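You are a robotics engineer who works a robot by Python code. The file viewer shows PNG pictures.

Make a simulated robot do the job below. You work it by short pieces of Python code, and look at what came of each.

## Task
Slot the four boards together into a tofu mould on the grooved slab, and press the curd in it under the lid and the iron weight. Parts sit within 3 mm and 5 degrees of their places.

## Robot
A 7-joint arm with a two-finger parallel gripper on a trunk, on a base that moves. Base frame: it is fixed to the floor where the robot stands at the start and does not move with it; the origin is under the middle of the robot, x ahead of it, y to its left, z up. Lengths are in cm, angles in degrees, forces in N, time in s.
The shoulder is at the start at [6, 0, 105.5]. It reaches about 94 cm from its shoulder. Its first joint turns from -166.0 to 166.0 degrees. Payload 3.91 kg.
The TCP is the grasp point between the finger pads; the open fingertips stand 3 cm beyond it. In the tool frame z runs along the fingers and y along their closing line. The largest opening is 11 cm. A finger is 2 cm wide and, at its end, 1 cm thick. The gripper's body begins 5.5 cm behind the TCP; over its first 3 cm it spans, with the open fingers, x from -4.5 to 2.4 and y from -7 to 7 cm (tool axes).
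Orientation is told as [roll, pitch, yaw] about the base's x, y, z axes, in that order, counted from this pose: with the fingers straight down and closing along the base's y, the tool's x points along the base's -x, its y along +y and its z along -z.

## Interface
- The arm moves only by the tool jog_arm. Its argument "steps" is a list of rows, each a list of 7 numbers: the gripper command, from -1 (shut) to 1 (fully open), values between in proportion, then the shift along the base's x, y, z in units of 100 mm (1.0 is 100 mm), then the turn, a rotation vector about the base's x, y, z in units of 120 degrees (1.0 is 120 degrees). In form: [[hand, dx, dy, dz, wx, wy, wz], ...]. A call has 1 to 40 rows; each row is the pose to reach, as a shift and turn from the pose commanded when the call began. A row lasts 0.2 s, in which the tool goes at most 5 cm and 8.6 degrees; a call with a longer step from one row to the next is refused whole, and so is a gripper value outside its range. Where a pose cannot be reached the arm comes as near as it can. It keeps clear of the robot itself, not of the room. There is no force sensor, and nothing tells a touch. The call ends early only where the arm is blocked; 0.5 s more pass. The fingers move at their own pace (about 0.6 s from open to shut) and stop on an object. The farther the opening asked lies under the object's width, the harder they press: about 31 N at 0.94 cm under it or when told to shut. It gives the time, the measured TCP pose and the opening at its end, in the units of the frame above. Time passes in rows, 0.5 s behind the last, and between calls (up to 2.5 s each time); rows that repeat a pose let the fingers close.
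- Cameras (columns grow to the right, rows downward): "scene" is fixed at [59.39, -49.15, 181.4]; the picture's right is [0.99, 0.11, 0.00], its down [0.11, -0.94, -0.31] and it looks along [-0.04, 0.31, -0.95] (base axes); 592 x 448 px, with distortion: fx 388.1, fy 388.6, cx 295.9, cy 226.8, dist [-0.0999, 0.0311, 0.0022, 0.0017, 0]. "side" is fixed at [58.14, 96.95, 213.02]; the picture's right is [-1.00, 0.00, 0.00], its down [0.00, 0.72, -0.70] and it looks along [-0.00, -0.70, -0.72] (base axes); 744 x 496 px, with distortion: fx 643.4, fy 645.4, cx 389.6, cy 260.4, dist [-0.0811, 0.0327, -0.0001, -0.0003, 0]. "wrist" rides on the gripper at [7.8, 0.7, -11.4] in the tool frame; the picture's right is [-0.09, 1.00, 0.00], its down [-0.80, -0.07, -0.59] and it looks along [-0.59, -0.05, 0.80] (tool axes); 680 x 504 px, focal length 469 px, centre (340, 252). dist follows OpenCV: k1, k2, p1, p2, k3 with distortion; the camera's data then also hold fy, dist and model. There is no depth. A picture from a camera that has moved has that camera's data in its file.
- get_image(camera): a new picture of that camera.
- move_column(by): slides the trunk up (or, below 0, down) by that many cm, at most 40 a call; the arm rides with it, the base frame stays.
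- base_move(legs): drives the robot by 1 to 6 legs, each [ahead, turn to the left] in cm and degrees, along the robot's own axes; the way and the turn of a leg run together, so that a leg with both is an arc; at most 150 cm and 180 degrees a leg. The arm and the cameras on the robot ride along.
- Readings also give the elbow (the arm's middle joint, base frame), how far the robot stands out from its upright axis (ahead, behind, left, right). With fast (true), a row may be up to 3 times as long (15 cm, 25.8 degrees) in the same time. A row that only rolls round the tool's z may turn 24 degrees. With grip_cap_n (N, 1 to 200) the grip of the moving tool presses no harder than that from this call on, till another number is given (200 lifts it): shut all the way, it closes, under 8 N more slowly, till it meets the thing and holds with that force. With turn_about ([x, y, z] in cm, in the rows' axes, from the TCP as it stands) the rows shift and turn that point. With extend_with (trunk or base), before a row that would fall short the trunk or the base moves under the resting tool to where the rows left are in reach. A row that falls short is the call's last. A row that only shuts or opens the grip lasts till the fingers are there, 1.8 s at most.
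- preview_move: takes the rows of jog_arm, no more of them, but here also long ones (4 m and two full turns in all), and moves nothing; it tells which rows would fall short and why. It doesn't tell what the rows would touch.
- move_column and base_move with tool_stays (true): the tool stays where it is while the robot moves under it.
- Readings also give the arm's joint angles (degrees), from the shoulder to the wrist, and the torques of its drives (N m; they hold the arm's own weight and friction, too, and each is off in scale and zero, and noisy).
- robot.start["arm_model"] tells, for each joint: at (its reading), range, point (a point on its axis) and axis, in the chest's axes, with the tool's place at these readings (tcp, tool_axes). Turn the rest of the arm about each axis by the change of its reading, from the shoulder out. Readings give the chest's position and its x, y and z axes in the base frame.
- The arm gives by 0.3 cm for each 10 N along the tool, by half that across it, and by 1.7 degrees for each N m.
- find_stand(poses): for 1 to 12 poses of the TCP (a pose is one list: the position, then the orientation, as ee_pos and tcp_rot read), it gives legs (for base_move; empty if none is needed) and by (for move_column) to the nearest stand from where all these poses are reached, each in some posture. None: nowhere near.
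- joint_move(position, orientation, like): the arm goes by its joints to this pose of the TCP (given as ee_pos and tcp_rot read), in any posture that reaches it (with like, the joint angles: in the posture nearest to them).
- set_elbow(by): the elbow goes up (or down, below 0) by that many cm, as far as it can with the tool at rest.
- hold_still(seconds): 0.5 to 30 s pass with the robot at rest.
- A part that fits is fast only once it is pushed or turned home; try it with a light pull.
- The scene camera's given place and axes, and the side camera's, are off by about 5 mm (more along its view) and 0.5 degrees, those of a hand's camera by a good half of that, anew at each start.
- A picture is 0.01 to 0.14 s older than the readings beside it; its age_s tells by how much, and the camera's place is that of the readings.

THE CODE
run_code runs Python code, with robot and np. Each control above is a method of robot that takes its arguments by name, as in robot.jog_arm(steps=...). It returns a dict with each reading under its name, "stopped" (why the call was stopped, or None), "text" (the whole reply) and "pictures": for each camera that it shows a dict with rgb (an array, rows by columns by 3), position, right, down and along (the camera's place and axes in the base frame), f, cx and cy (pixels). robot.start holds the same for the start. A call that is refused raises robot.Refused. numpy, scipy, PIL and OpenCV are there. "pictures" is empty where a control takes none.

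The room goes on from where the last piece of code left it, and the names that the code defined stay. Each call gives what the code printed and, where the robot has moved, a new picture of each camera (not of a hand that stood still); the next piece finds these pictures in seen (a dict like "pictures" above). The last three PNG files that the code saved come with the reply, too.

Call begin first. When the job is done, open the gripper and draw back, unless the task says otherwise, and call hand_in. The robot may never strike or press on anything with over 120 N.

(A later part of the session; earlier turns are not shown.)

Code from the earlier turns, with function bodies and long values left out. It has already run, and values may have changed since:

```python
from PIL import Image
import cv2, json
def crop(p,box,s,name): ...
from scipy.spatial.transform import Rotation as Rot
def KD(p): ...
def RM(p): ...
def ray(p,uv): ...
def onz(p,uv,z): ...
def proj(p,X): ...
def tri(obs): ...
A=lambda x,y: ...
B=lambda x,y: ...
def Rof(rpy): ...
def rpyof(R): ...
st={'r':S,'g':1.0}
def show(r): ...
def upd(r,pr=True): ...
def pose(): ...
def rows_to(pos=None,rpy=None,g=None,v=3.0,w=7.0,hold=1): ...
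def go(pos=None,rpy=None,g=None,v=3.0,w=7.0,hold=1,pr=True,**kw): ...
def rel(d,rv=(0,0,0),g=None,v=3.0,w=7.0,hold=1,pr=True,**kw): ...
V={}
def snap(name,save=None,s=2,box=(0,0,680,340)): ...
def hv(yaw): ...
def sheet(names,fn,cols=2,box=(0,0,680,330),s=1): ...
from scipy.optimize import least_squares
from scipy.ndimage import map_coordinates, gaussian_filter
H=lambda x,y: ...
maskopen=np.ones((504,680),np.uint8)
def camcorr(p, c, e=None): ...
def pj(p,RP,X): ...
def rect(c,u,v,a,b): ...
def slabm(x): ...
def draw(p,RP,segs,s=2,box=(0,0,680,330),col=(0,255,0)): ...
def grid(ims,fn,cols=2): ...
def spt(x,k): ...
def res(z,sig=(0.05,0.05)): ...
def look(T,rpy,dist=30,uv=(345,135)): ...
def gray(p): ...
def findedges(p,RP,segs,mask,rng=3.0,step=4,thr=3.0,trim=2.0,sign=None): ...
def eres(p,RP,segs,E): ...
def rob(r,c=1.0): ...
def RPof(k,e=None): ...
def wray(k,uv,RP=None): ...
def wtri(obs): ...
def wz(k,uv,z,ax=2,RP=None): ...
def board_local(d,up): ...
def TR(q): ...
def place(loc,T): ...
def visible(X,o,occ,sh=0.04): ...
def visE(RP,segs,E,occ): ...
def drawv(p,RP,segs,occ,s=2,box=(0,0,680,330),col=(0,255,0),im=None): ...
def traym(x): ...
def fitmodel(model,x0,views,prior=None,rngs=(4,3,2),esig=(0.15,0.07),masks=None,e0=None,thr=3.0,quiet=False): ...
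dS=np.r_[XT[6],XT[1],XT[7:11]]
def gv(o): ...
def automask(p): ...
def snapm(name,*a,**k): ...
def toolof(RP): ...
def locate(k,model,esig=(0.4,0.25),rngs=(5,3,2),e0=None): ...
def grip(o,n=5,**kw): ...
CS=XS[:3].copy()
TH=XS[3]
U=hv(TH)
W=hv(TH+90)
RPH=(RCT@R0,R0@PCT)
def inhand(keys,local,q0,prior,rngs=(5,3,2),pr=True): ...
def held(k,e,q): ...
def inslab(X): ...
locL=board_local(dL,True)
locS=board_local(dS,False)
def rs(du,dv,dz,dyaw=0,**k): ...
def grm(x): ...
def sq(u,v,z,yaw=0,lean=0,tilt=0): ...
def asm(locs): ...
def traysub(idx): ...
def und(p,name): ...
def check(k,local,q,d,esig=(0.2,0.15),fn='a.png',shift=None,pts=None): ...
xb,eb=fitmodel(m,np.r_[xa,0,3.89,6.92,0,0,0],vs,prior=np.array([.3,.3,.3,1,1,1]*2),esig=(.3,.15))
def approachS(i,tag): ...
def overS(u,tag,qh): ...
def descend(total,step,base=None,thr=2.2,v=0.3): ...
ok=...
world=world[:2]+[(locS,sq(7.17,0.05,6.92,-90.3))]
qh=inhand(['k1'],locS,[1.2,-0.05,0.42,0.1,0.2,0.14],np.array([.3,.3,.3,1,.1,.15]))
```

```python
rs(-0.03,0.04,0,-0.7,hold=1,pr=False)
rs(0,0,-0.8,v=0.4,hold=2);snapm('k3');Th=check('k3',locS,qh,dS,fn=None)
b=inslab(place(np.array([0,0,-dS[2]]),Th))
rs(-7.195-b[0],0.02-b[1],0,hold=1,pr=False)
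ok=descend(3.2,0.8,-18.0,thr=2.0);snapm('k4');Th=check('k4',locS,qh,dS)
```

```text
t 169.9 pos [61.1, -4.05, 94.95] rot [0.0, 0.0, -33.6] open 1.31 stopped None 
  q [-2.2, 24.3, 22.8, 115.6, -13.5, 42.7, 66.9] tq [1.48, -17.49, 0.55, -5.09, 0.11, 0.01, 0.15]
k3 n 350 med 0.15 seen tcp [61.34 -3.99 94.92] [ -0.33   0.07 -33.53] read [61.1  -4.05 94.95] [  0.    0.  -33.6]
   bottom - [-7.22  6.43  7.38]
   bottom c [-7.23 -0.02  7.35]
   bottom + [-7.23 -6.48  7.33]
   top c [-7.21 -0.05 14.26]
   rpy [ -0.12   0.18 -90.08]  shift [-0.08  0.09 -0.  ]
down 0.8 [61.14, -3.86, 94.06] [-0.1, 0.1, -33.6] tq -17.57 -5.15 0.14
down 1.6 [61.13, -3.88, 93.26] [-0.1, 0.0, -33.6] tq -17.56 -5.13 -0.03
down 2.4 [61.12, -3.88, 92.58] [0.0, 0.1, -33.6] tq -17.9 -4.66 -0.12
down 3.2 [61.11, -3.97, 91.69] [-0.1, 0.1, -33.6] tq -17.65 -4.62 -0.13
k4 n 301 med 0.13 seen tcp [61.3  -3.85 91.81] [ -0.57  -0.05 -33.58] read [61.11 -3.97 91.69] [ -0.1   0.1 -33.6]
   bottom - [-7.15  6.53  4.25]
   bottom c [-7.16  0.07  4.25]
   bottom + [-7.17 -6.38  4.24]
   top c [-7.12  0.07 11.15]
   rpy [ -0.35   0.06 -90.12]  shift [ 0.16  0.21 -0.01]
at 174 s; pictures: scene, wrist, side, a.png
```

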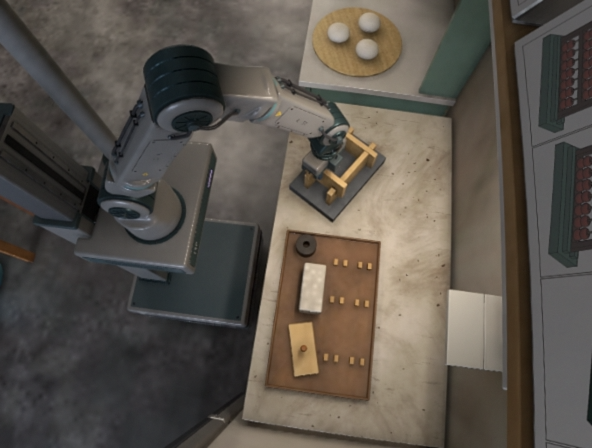

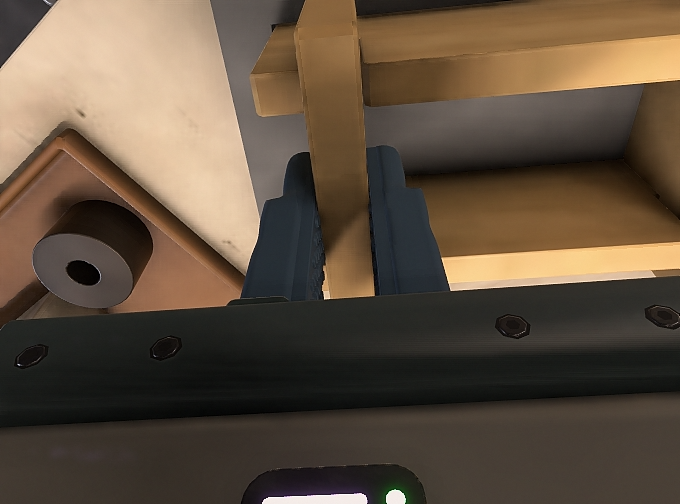

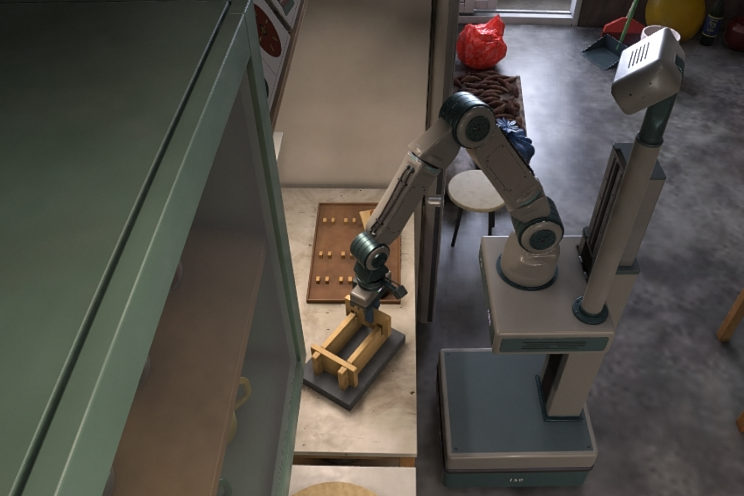

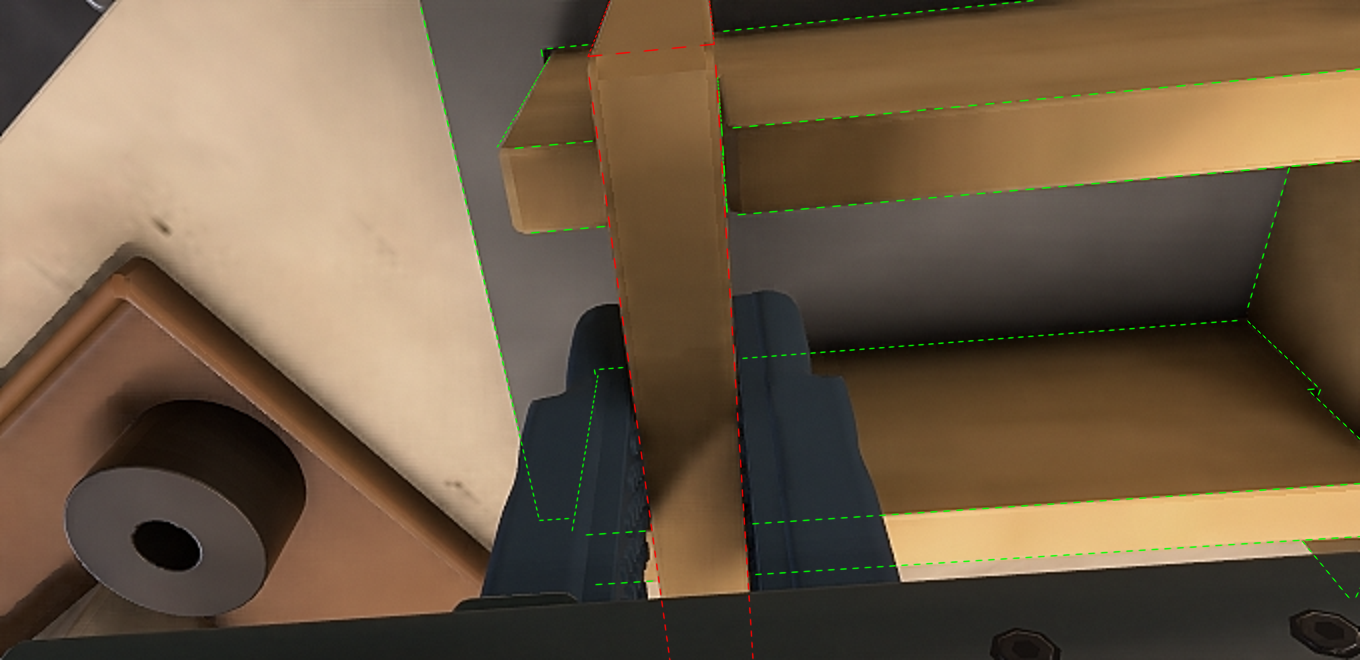

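```python
rs(-0.03,-0.03,0,hold=0,pr=False)
ok=descend(1.8,0.6,-18.0,thr=2.0)
if ok: ok=descend(1.8,0.9,-18.5,thr=2.0)
if ok: ok=descend(1.0,0.25,-18.7,thr=2.0)
snapm('k5');Th=check('k5',locS,qh,dS)
```

```text
down 0.6 [61.07, -3.91, 91.16] [0.0, 0.0, -33.6] tq -18.01 -5.15 0.03
down 1.2 [61.15, -4.0, 90.6] [-0.1, 0.1, -33.6] tq -18.15 -4.57 0.02
down 1.8 [61.19, -3.91, 89.79] [0.0, 0.1, -33.6] tq -18.39 -4.27 -0.14
down 0.9 [61.24, -4.01, 88.9] [-0.1, 0.0, -33.6] tq -17.76 -4.06 -0.09
down 1.8 [61.17, -3.84, 88.13] [-0.1, 0.1, -33.6] tq -18.77 -3.95 -0.09
down 0.25 [61.17, -4.07, 87.95] [0.0, 0.1, -33.6] tq -18.31 -4.13 -0.1
down 0.5 [61.25, -3.95, 87.68] [-0.1, -0.1, -33.6] tq -18.47 -3.82 -0.19
down 0.75 [61.25, -3.95, 87.66] [-0.1, -0.2, -33.6] tq -16.86 -2.88 0.04
down 1.0 [61.25, -3.94, 87.66] [-0.1, -0.2, -33.6] tq -14.02 -2.34 -0.32
contact
k5 n 216 med 0.21 seen tcp [61.29 -3.94 87.68] [ -0.34   0.41 -33.61] read [61.25 -3.94 87.66] [ -0.1  -0.2 -33.6]
   bottom - [-7.19  6.54  0.17]
   bottom c [-7.21  0.09  0.11]
   bottom + [-7.23 -6.37  0.05]
   top c [-7.2   0.02  7.01]
   rpy [ -0.13   0.53 -90.16]  shift [0.15 0.04 0.06]
at 181 s; pictures: scene, wrist, side, a.png
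```

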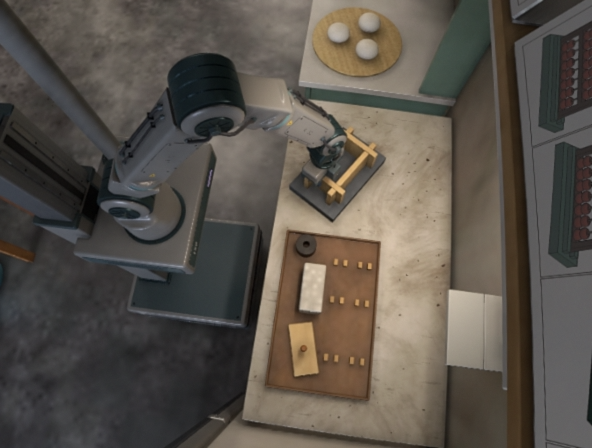

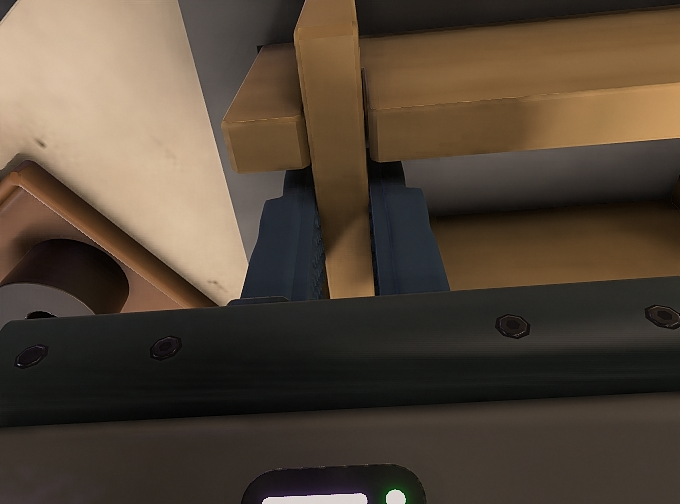

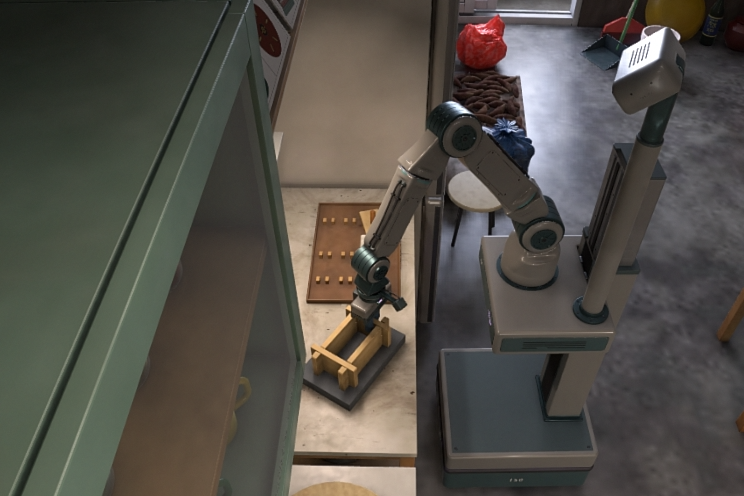

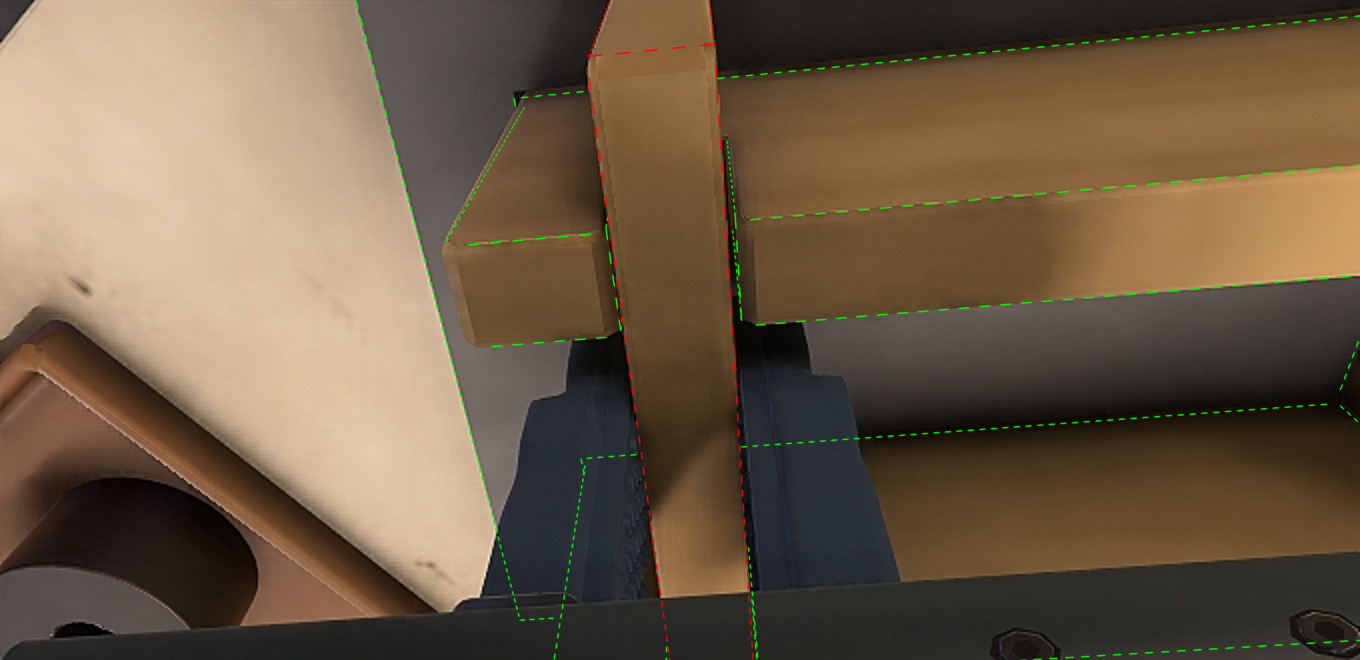

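```python
rs(0,0,0.3,hold=1,pr=False)
grip(3.4,6)
rs(0,0,11,v=2,hold=0,pr=False)
go(CS-4.5*hv(-33.4)+[0,0,22],[0,0,-33.4],g=1,hold=2,pr=False);snapm('m1')
go(CS-6.0*hv(10)+[0,0,22],[0,0,10],hold=2,pr=False);snapm('m2')
go(CS-8.0*hv(56.6)+[0,0,23],[0,0,56.6],hold=2);snapm('m3')
m=asm([locL,locL,locS,locS]);vs=['m1','m2','m3']
xc,ec=fitmodel(m,np.r_[xb,7.17,0.05,6.92,-90.3,0,0,-7.2,0.05,6.92,-90.2,0,0],vs,prior=np.array([.2,.2,.3,1,.5,.5]*4),esig=(.3,.15),rngs=(3,2),quiet=True)
print(xc.reshape(-1,6))
grid([drawv(V[k],RPof(k,ec[i]),*m(xc),1.6,(100,0,600,310)) for i,k in enumerate(vs)],'a.png')
```

```text
t 183.0 pos [61.2, -3.89, 87.32] rot [-0.1, -0.2, -33.6] open 3.42 stopped None 
  q [-5.5, 32.8, 19.2, 117.7, -19.7, 32.4, 72.3] tq [1.21, -18.52, 0.73, -3.67, 0.14, -0.04, 0.08]
t 190.1 pos [61.93, -5.28, 104.09] rot [0.4, 0.2, 56.4] open 10.99 stopped None 
  q [18.1, 20.0, 45.3, 109.1, -16.3, 58.0, -22.1] tq [0.46, -14.52, 1.06, -6.4, 0.01, -0.03, 0.15]
[[ -0.06  -3.91   6.92  -0.12  -0.11   0.03]
 [ -0.07   3.86   6.92   0.02  -0.27  -0.16]
 [  7.17  -0.05   6.9  -90.38   0.11  -0.18]
 [ -7.28  -0.04   6.96 -90.06   0.04  -0.28]]
at 190 s; pictures: scene, wrist, side, a.png
```

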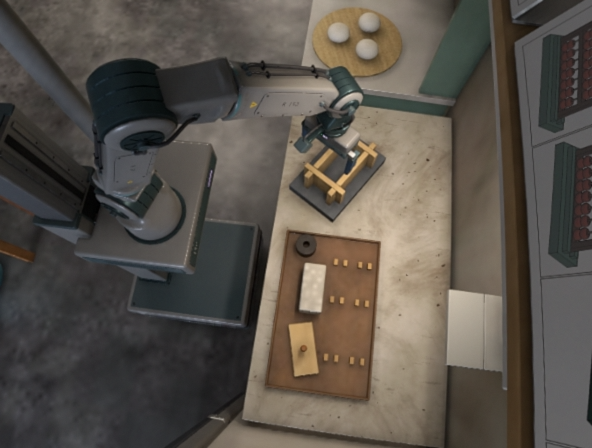

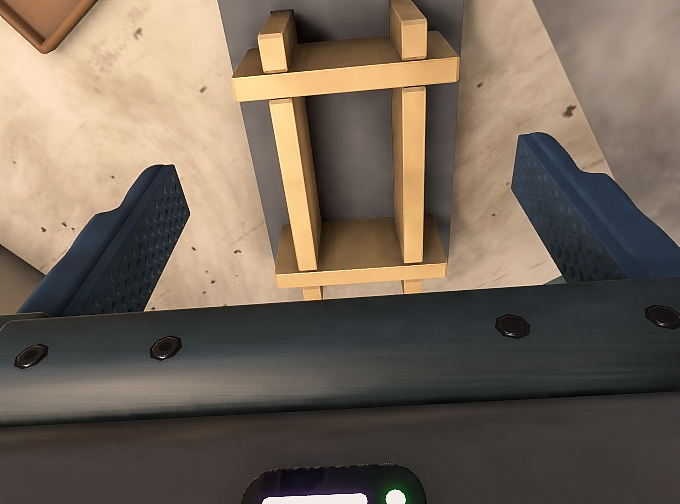

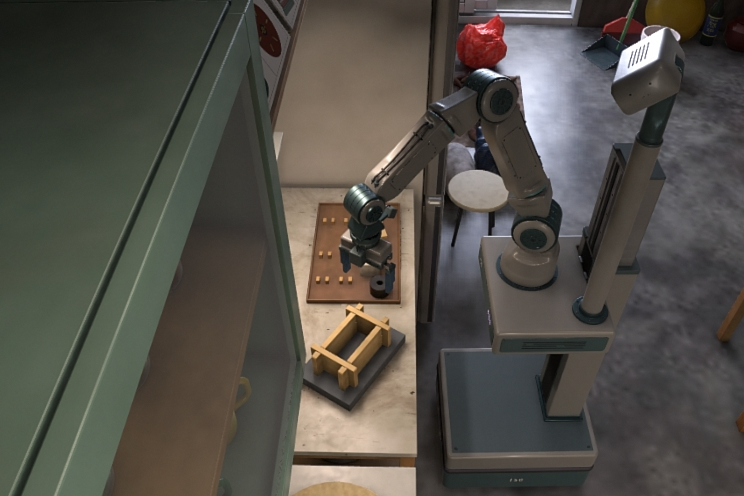

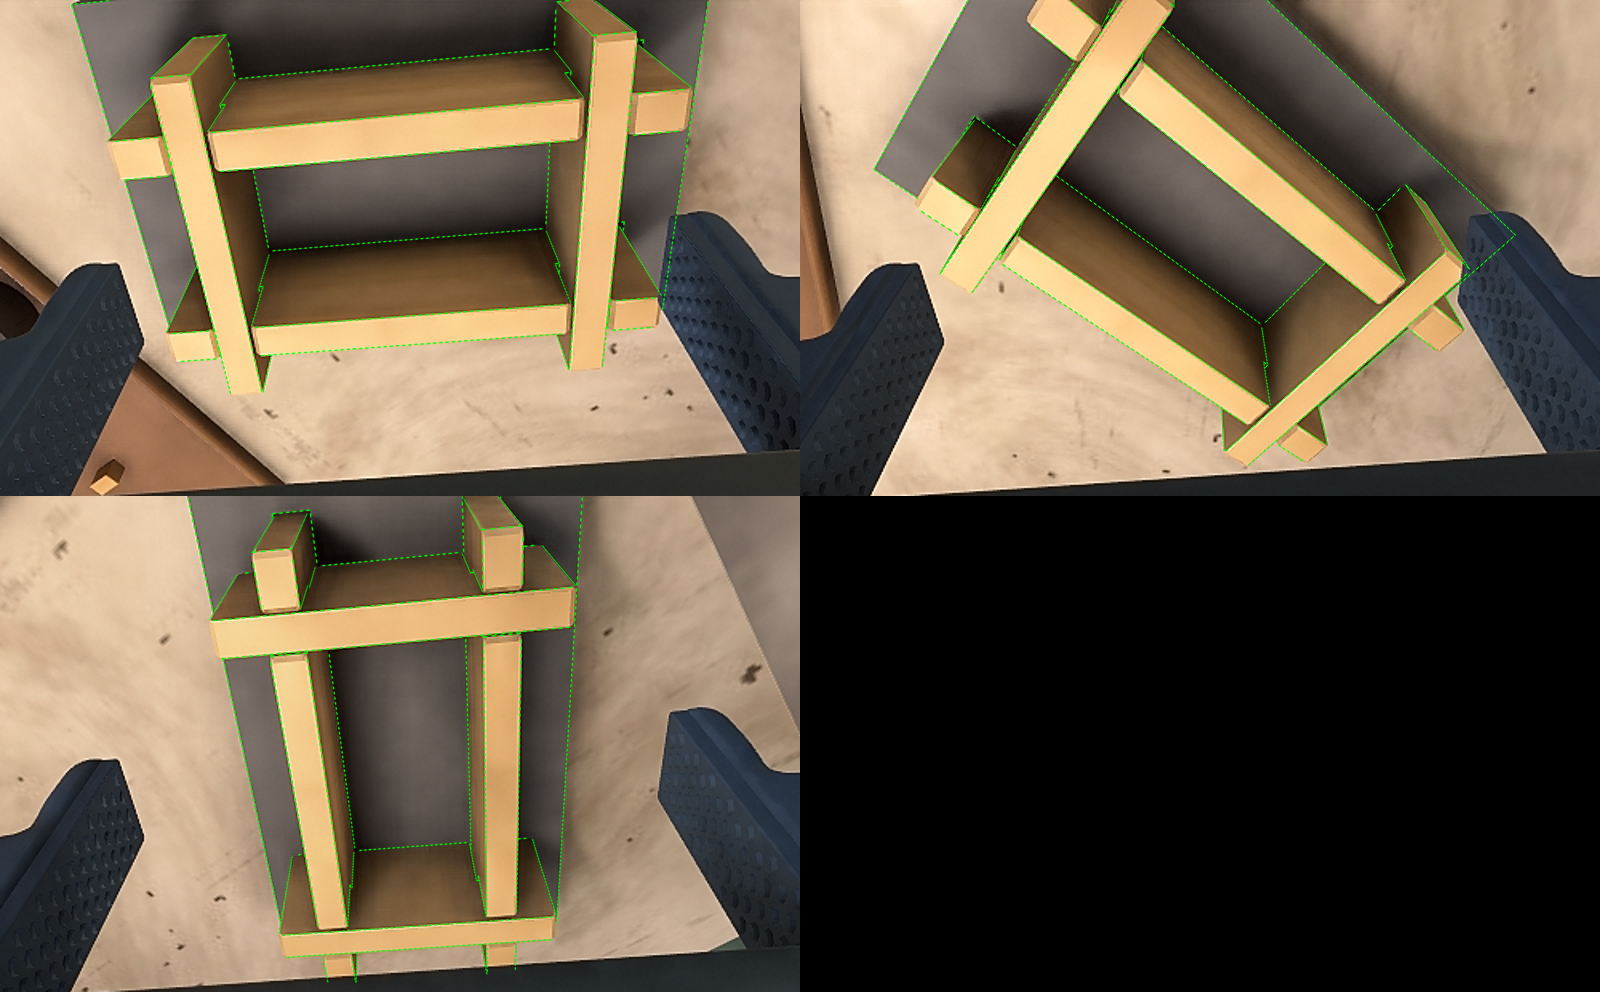

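```python
world=[(l,sq(*xc[6*i:6*i+6])) for i,l in enumerate([locL,locL,locS,locS])]
go([62.4,-40,98],[0,0,89.2],hold=2,pr=False);snapm('c1')
go([60,-26,97],[0,0,89.2],hold=2,pr=False);snapm('c2')
go([59,-35,97],[0,0,45],hold=2,pr=False);snapm('c3')
go([57,-31,96],[0,0,0],hold=2,pr=False);snapm('c4')
go([58,-48,94],[0,0,0],hold=2,pr=False);snapm('c5')
go([59,-43,95],[0,0,-60],hold=2);snapm('c6')
sheet(['c1','c2','c3','c4','c5','c6'],'a.png')
```

```text
t 202.7 pos [59.08, -43.22, 95.11] rot [-0.1, -0.1, -59.8] open 10.99 stopped None 
  q [35.5, 24.1, 6.0, 113.1, -3.8, 43.0, 32.4] tq [0.4, -17.33, -0.28, -5.41, 0.1, 0.06, 0.05]
at 203 s; pictures: scene, wrist, side, a.png
```

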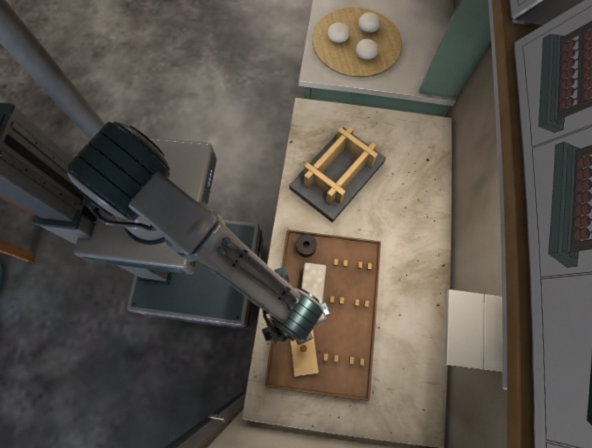

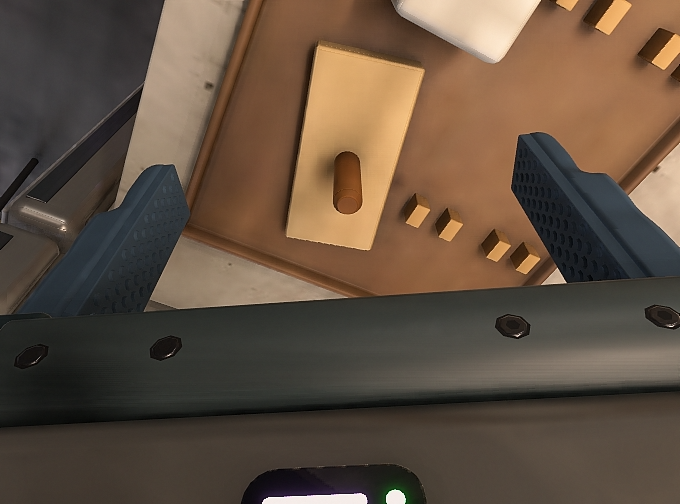

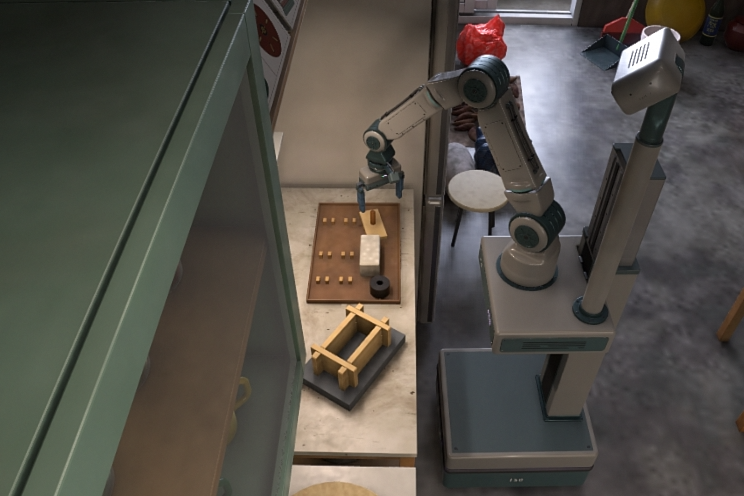

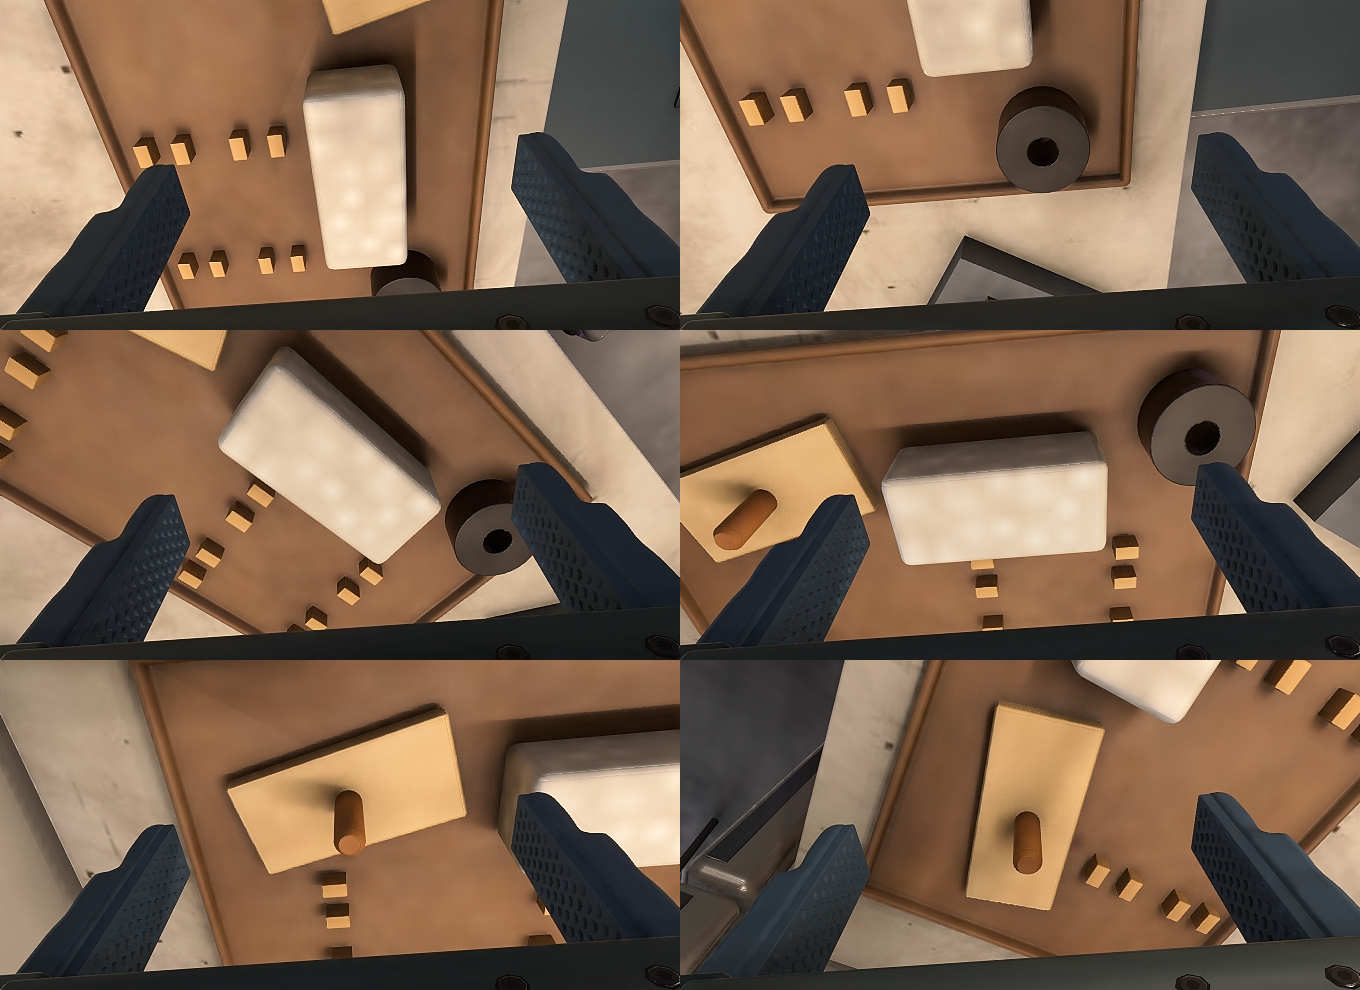

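```python
from scipy.spatial import ConvexHull
sph=np.array([[np.cos(a)*np.cos(b),np.sin(a)*np.cos(b),np.sin(b)] for a in np.linspace(0,np.pi/2,5) for b in np.linspace(0,np.pi/2,5)])
sgn=np.array([[i,j,k] for i in(-1,1) for j in(-1,1) for k in(-1,1)],float)
def rbox(L,Wd,Hh,r):  # origin at top centre
    P=(np.array([L/2-r,Wd/2-r,Hh/2-r])+r*sph)[None]*sgn[:,None];return P.reshape(-1,3)-[0,0,Hh/2]
ang=np.linspace(0,2*np.pi,72,endpoint=False);cir=np.c_[np.cos(ang),np.sin(ang),0*ang]
def cyl(*rz): return np.concatenate([cir*r+[0,0,z] for r,z in rz])
def hulledges(p,RP,X,mask,rng,thr=3.0,occ=None):
    q=pj(p,RP,X);h=ConvexHull(q).vertices;G=gray(p);ts=np.arange(-rng-1,rng+1.01,.25);out=[];acc=0
    for a,b in zip(h,np.roll(h,-1)):
        L=np.linalg.norm(q[b]-q[a])
        if L<1e-6: continue
        d=(q[b]-q[a])/L;nr=np.array([d[1],-d[0]]);s=acc
        while s<L:
            c=q[a]+d*s;X3=X[a]+(X[b]-X[a])*s/L;s+=4
            if not(rng+2<c[0]<678-rng and rng+1<c[1]<500-rng) or not mask[int(c[1]),int(c[0])]: continue
            if occ and not visible(X3[None],RP[1],occ)[0]: continue
            pr=0
            for o in(-1,0,1):
                xy=c+np.outer(ts,nr)+o*d;pr=pr+np.stack([map_coordinates(G[...,i],[xy[:,1],xy[:,0]],order=1) for i in range(3)],-1)/3
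            g=np.linalg.norm(pr[4:]-pr[:-4],axis=1)/1.732;tt=ts[2:-2];i=np.argmax(g*np.exp(-.5*(tt/rng)**2))
            while 0<i<len(g)-1 and max(g[i-1],g[i+1])>g[i]: i+=1 if g[i+1]>g[i-1] else -1
            if i<2 or i>len(g)-3 or g[i]<thr: continue
            ww=np.clip(g[max(0,i-3):i+4]-.6*g[i],0,None);u=(ww*tt[max(0,i-3):i+4]).sum()/ww.sum()
            out.append((*(c+u*nr),*nr,a,b,(s-4)/L))
        acc=s-L
    return np.array(out).reshape(-1,7)
def hres(p,RP,X,E):
    if len(E)==0: return np.zeros(0)
    q=pj(p,RP,X);a=E[:,4].astype(int);b=E[:,5].astype(int);c=q[a]+(q[b]-q[a])*E[:,6:7]
    return ((c-E[:,:2])*E[:,2:4]).sum(1)
def hullfit(model,x0,views,prior,rngs=(6,4,2.5,2),esig=(.15,.08),RPs=None,occ=None,quiet=False):
    n=len(x0);x0=np.array(x0,float);z=np.r_[x0,np.zeros(0 if RPs else 6*len(views))]
    rp=lambda z,i:RPs[i] if RPs else RPof(views[i],z[n+6*i:n+6+6*i])
    for rng in rngs:
        Xs=model(z[:n]);EE=[[hulledges(V[k],rp(z,i),X,V[k].get('mask',maskopen),rng,occ=occ) for X in Xs] for i,k in enumerate(views)]
        def rr(z):
            Xs=model(z[:n]);out=[(z[:n]-x0)/prior]
            for i,k in enumerate(views):
                RP=rp(z,i);out+=[rob(hres(V[k],RP,X,E),.25*rng+.1)/.8 for X,E in zip(Xs,EE[i])]
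                if not RPs: e=z[n+6*i:n+6+6*i];out+=[e[:3]/esig[0],e[3:]/esig[1]]
            return np.concatenate(out)
        f=least_squares(rr,z,max_nfev=20);z=f.x
    if not quiet: print('cost',round(f.cost,1),len(f.fun),'x',z[:n],'\n   sd',np.sqrt(np.diag(np.linalg.pinv(f.jac.T@f.jac)))[:n])
    return z[:n],[rp(z,i) for i in range(len(views))]
def drawh(p,RP,Xs,s=2,box=(0,0,680,330),col=(0,255,0),im=None):
    if im is None: im=np.array(Image.fromarray(p['rgb']).crop(box).resize((int((box[2]-box[0])*s),int((box[3]-box[1])*s)),Image.BICUBIC))
    for X in Xs:
        q=(pj(p,RP,X)-np.array(box[:2])+.5)*s-.5;h=ConvexHull(q).vertices
        cv2.polylines(im,[np.round(q[h]*16).astype(np.int32)],True,col,1,cv2.LINE_AA,4)
    return im
ZT=78.71
curdm=lambda x:[place(rbox(x[3],x[4],x[5],x[6]),TR([x[0],x[1],x[7]+x[5],x[2]]))]
cv_=['c1','c2','c3','c4','t1','t3','t8']
xcurd,rpc=hullfit(curdm,[62.3,-33,89.5,12.3,5.6,5.0,0.4,ZT],cv_,np.array([1,1,5,1,1,1,.3,.1]))
lidm=lambda x:[place(rbox(x[3],x[4],x[5],0.1),TR([x[0],x[1],x[10]+x[5],x[2]])),cyl((x[6],0),(x[6],x[7]-x[8]),(x[9],x[7]))+[x[0],x[1],x[10]+x[5]]]
lv=['c5','c6','t2','t9','c4']
xlid,rpl=hullfit(lidm,[61.7,-48.1,103.3,12.6,6.0,1.0,0.7,5.0,0.6,0.5,ZT],lv,np.array([1,1,5,1,1,.5,.3,1,.3,.2,.1]))
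wm=lambda x:[cyl((x[2],0),(x[2],x[3]))+[x[0],x[1],x[5]],cyl((x[4],x[3]))+[x[0],x[1],x[5]]]
wv=['c2','c4','t8','t3','k2','p1']
xw,rpw=hullfit(wm,[59.3,-21.65,2.6,3.6,0.85,ZT],wv,np.array([1,1,1,1,.5,.1]))
bx=(150,0,600,280)
grid([drawh(V[cv_[i]],rpc[i],curdm(xcurd),1.5,bx) for i in(0,3)]+[drawh(V[lv[i]],rpl[i],lidm(xlid),1.5,bx) for i in(0,1)]+[drawh(V[wv[i]],rpw[i],wm(xw),1.5,bx) for i in(0,1)],'a.png')
```

```text
cost 26.6 931 x [ 62.3  -33.05  89.68  12.2    5.64   5.38   0.58  78.76] 
   sd [0.04 0.04 0.07 0.03 0.02 0.03 0.02 0.08]
cost 64.1 875 x [ 61.78 -48.27 103.55  12.83   6.06   0.14   0.8    5.17   0.44   0.54  79.17] 
   sd [0.05 0.05 0.08 0.04 0.02 0.04 0.   0.11 0.11 0.08 0.08]
cost 44.7 615 x [ 59.45 -21.68   2.77   3.49   0.92  78.75] 
   sd [0.05 0.05 0.01 0.02 0.01 0.07]
at 203 s; pictures: a.png
```

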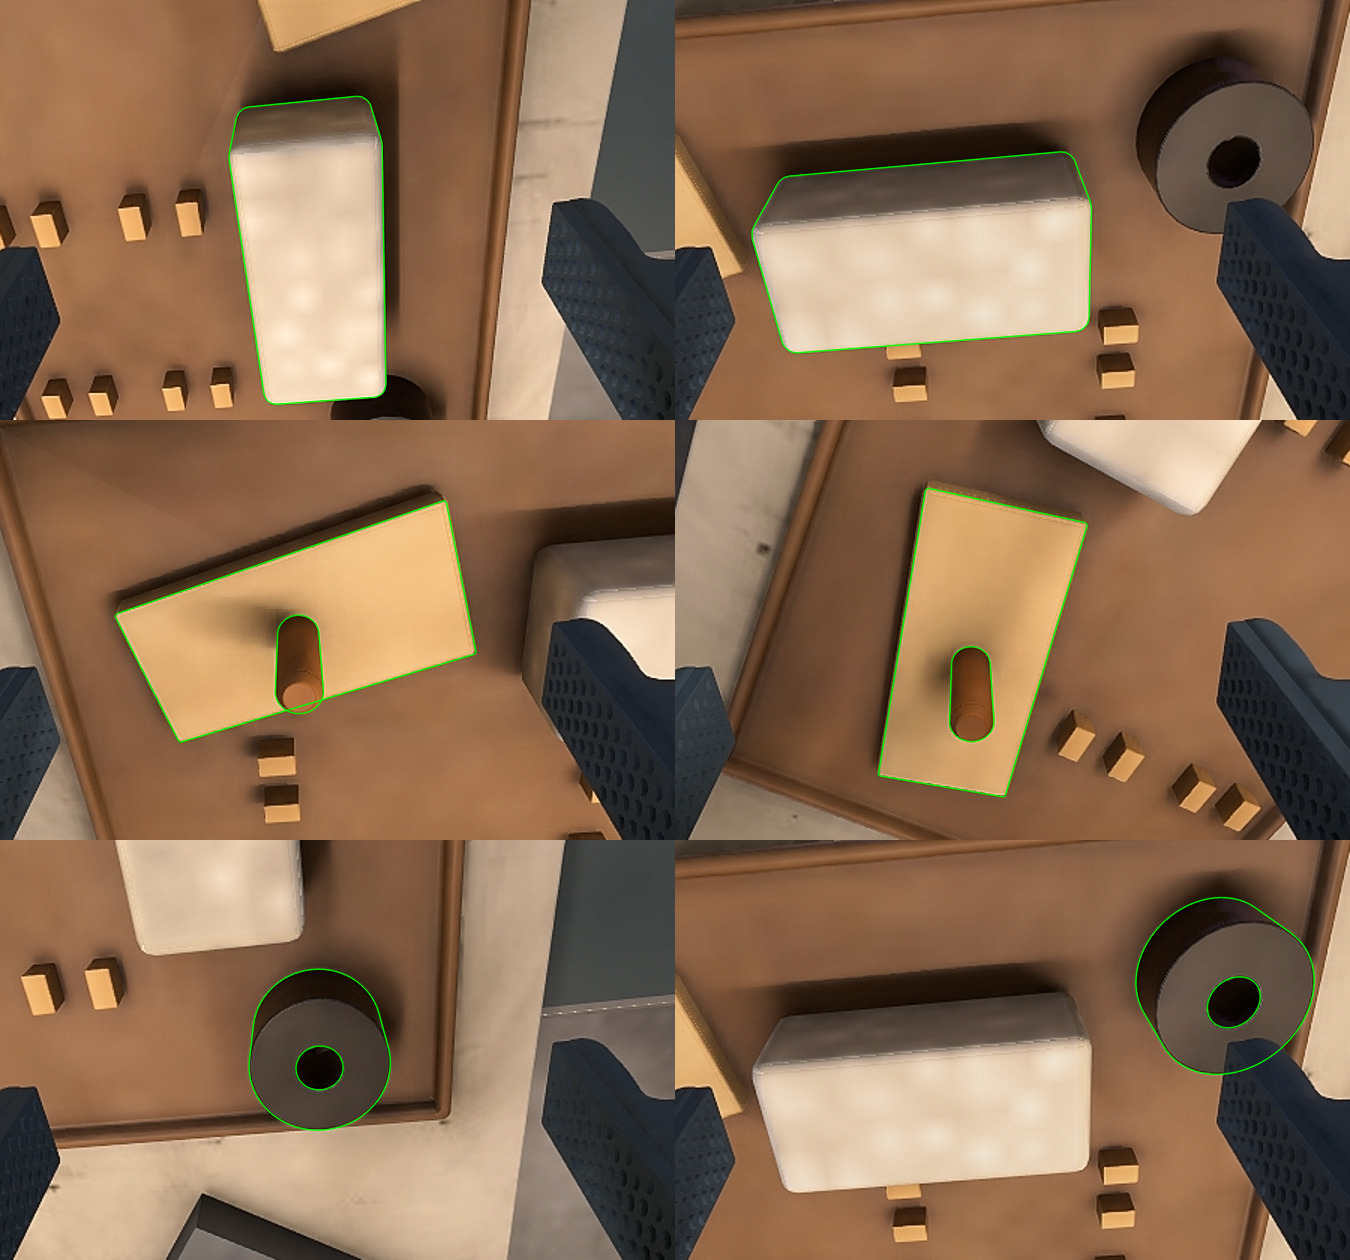

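```python
XC=xcurd.copy();locC=rbox(*XC[3:7]);yc=XC[2]
def seecurd(k):
    x,RPs=hullfit(lambda x:curdm(np.r_[x[:3],XC[3:7],x[3]]),[XC[0],XC[1],XC[2],XC[7]],[k],np.array([.3,.3,1,.15]),RPs=[RPof(k)],rngs=(6,4,2),quiet=True)
    P,R=toolof(RPof(k));d=np.array([x[0],x[1],x[3]+XC[5]])-P
    print(k,'curd top centre - tcp',d,'dyaw',x[2]-rpyof(R)[2],'rpy',rpyof(R));return x,d,x[2]-rpyof(R)[2]
go([XC[0],XC[1]-5,97],[0,0,yc],g=gv(8.0),pr=False,hold=2);snapm('c7');x,d,dy=seecurd('c7')
tgt=lambda d:d-np.array([0,0,d[2]])+0.055*hv(yc+90)
rel(tgt(d)+[0,-2.5,-6],(0,0,dy),hold=2);snapm('c8');x,d,dy=seecurd('c8')
Image.fromarray(drawh(V['c8'],RPof('c8'),curdm(np.r_[x[:3],XC[3:7],x[3]]))).save('a.png')
```

```text
c7 curd top centre - tcp [ -0.08   5.09 -12.79] dyaw -0.21536460689014802 rpy [ 0.14  0.22 89.87]
t 208.7 pos [61.84, -35.36, 90.9] rot [0.2, 0.2, 89.6] open 8.02 stopped None 
  q [50.6, 33.4, 38.2, 115.7, -31.4, 41.5, -82.2] tq [1.17, -17.43, 2.4, -5.06, 0.05, -0.03, 0.04]
c8 curd top centre - tcp [ 0.17  2.47 -6.81] dyaw -0.009800322944286677 rpy [ 0.08  0.22 89.59]
at 209 s; pictures: scene, wrist, side, a.png
```

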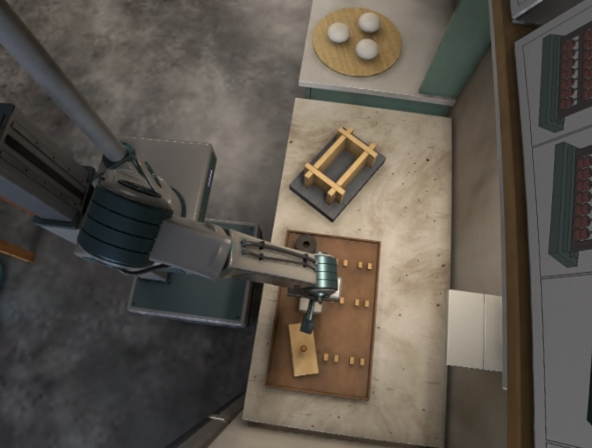

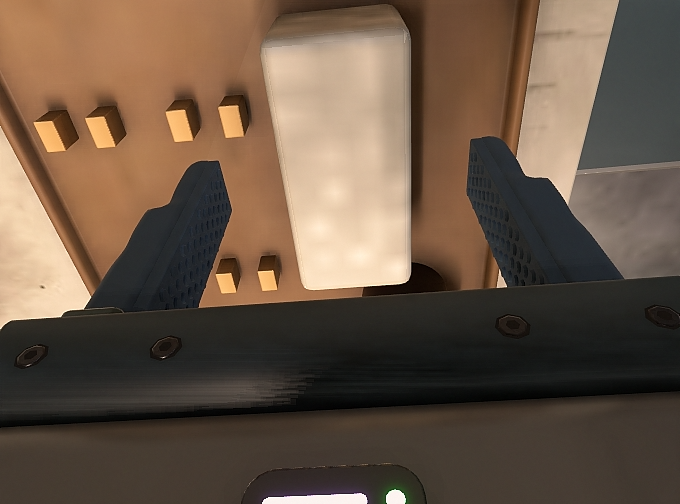

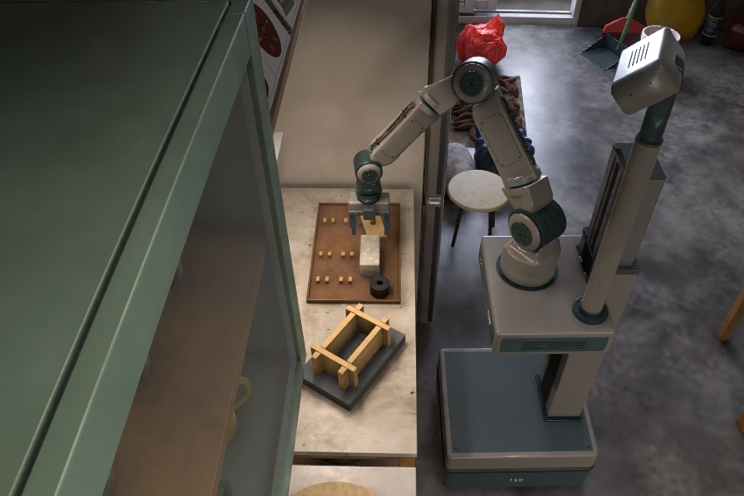

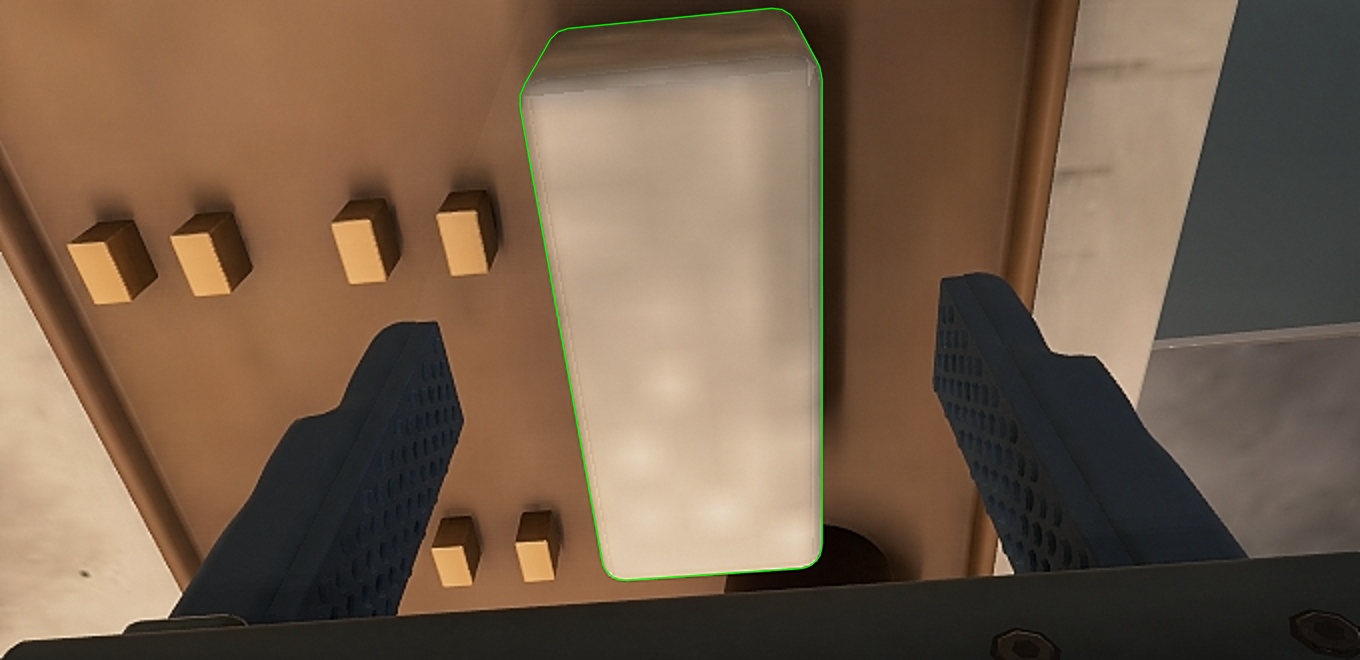

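```python
rel([0.115,2.40,-2.0],v=1.5,hold=0,pr=False)
rel([0,0,-3.11],v=1.0,hold=2);snapm('c9')
grip(0,14,grip_cap_n=14);snapm('c10')
rel([0,0,1.5],v=0.4,hold=3);snapm('c11')
pc=[0.05,-0.05,-1.7,0,0,0]
def curdhand(k,q0,prior=np.array([.01,.3,.4,1,.2,.5])):
    x,_=hullfit(lambda q:[place(locC,TR(q))],q0,[k],prior,RPs=[RPH],rngs=(6,4,2),quiet=True);print(k,'in hand',x);return x
for k in('c9','c10','c11'): qc=curdhand(k,pc)
Image.fromarray(drawh(V['c11'],RPH,[place(locC,TR(qc))])).save('a.png')
```

```text
t 211.1 pos [62.2, -32.9, 85.74] rot [0.3, 0.2, 89.7] open 8.02 stopped None 
  q [43.7, 38.0, 33.0, 117.7, -36.5, 34.8, -74.9] tq [1.08, -18.29, 1.75, -3.62, -0.01, -0.08, 0.19]
t 215.3 pos [62.19, -32.92, 85.7] rot [0.4, 0.2, 89.7] open 5.71 stopped None 
  q [43.6, 38.1, 32.9, 117.7, -36.6, 34.8, -74.8] tq [2.07, -18.7, 2.72, -3.43, 0.07, -0.08, 0.07]
t 216.8 pos [62.24, -33.04, 87.36] rot [0.4, 0.2, 89.7] open 5.71 stopped None 
  q [44.8, 36.4, 34.5, 117.6, -34.9, 36.6, -76.2] tq [1.22, -19.99, 3.27, -4.65, 0.06, -0.08, 0.04]
c9 in hand [ 0.05 -0.01 -1.79 -0.03 -0.    0.22]
c10 in hand [ 0.05 -0.05 -1.75 -0.02 -0.   -0.04]
c11 in hand [ 0.05 -0.05 -1.74  0.   -0.   -0.15]
at 217 s; pictures: scene, wrist, side, a.png
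```

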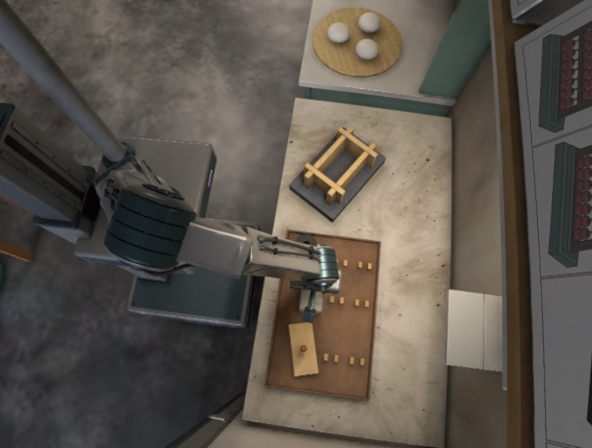

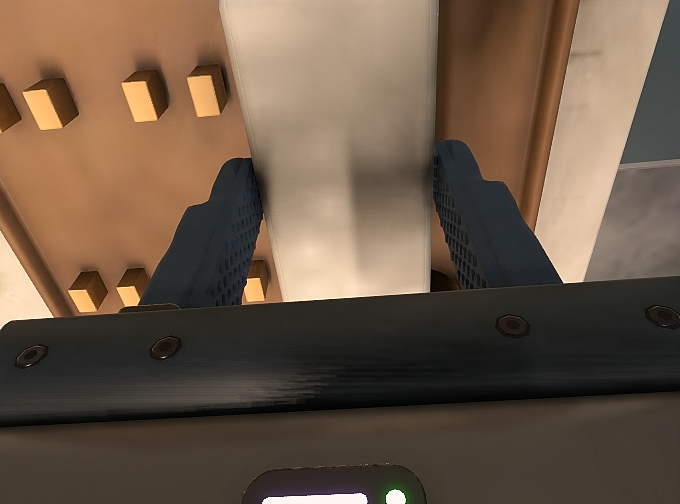

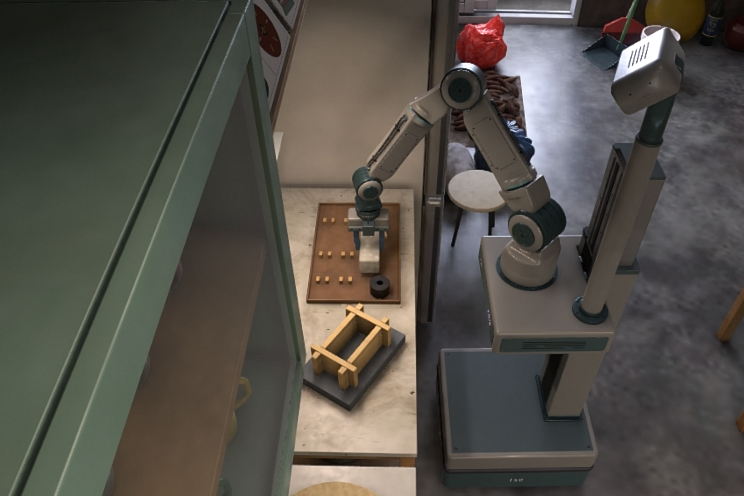

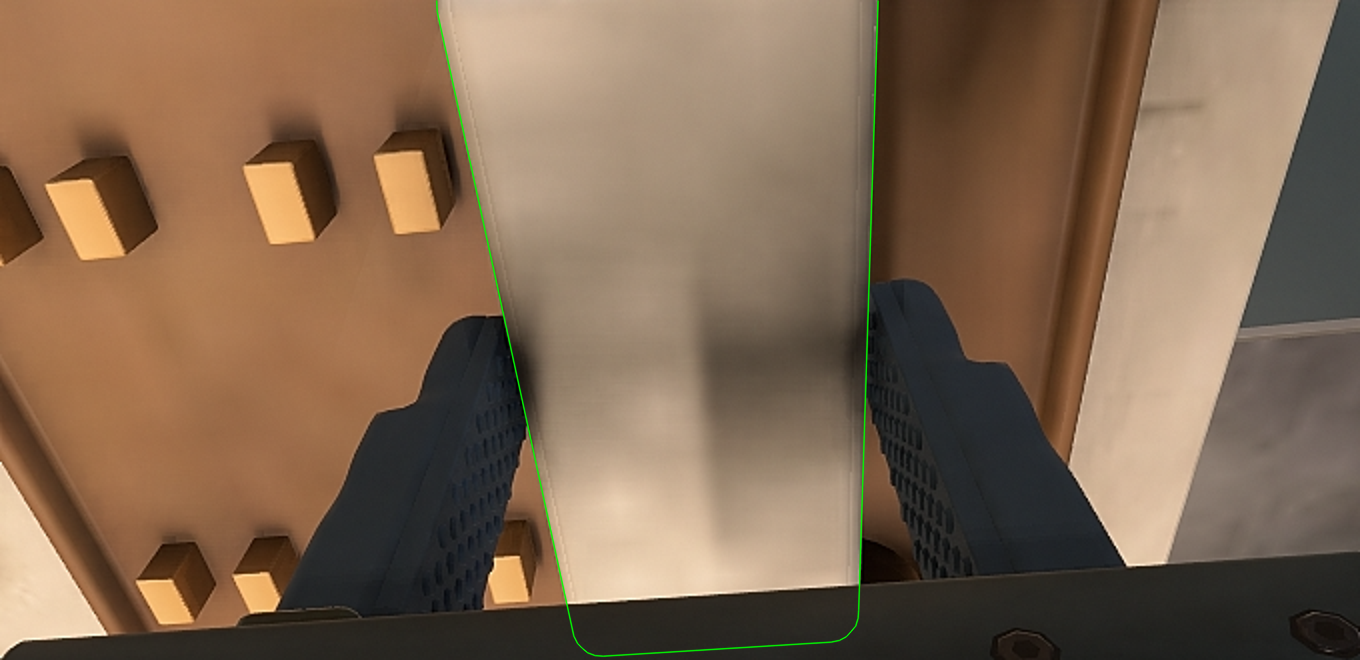

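```python
def smooth(d,rv=(0,0,0),n=20,hold=1,pr=True):
    d=np.array(d,float);rv=np.array(rv,float);s=(1-np.cos(np.linspace(0,np.pi,n+1)[1:]))/2
    rows=[[float(x) for x in [st['g'],*(d*t/10),*(rv*t/120)]] for t in s];rows+=[rows[-1]]*hold
    r=upd(robot.jog_arm(steps=rows),pr)
    if r['stopped']: print(r['text'])
    return r
def smoothto(pos,rpy,n=20,**k):
    p,R=pose();return smooth(np.array(pos)-p,Rot.from_matrix(Rof(rpy)@R.T).as_rotvec(degrees=True),n,**k)
smooth([0,0,10],n=10);snapm('c12');qc=curdhand('c12',qc)
smoothto(CS-0.08*U+0.03*W+[0,0,16.3],[0,0.1,TH],n=28);snapm('c13');qc=curdhand('c13',qc)
def boxlocal(L,Wd,Hh):
    return np.array(rect(np.zeros(3),hv(0),hv(90),L/2,Wd/2)),np.array([[(-L/2,-Wd/2,-Hh),(L/2,Wd/2,0)]])
lC=boxlocal(*XC[3:6])
Th=check('c13',lC,qc,[XC[3],XC[4],XC[5]])
```

```text
t 219.2 pos [62.3, -33.08, 97.37] rot [0.4, 0.2, 89.7] open 5.71 stopped None 
  q [53.3, 26.6, 44.7, 114.4, -25.0, 49.1, -84.3] tq [1.47, -17.58, 3.13, -6.0, 0.11, 0.08, 0.06]
c12 in hand [ 0.05 -0.05 -1.77 -0.04 -0.   -0.07]
t 225.1 pos [66.21, 1.38, 97.14] rot [-0.3, 0.0, 56.6] open 5.71 stopped None 
  q [2.2, 33.0, 36.5, 101.1, -24.1, 53.6, -12.2] tq [1.52, -20.55, 2.46, -6.69, -0.05, -0.09, 0.18]
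c13 in hand [ 0.05 -0.05 -1.72  0.07 -0.   -0.23]
c13 n 79 med 0.09 seen tcp [66.12  1.15 97.2 ] [-0.38  0.01 56.7 ] read [66.21  1.38 97.14] [-0.3  0.  56.6]
   bottom - [-6.26 -0.08  9.07]
   bottom c [-0.16 -0.06  9.09]
   bottom + [ 5.94 -0.04  9.12]
   top c [-0.18 -0.02 14.48]
   rpy [-0.38 -0.21  0.2 ]  shift [-0.02 -0.05 -0.08]
at 225 s; pictures: scene, wrist, side, a.png
```

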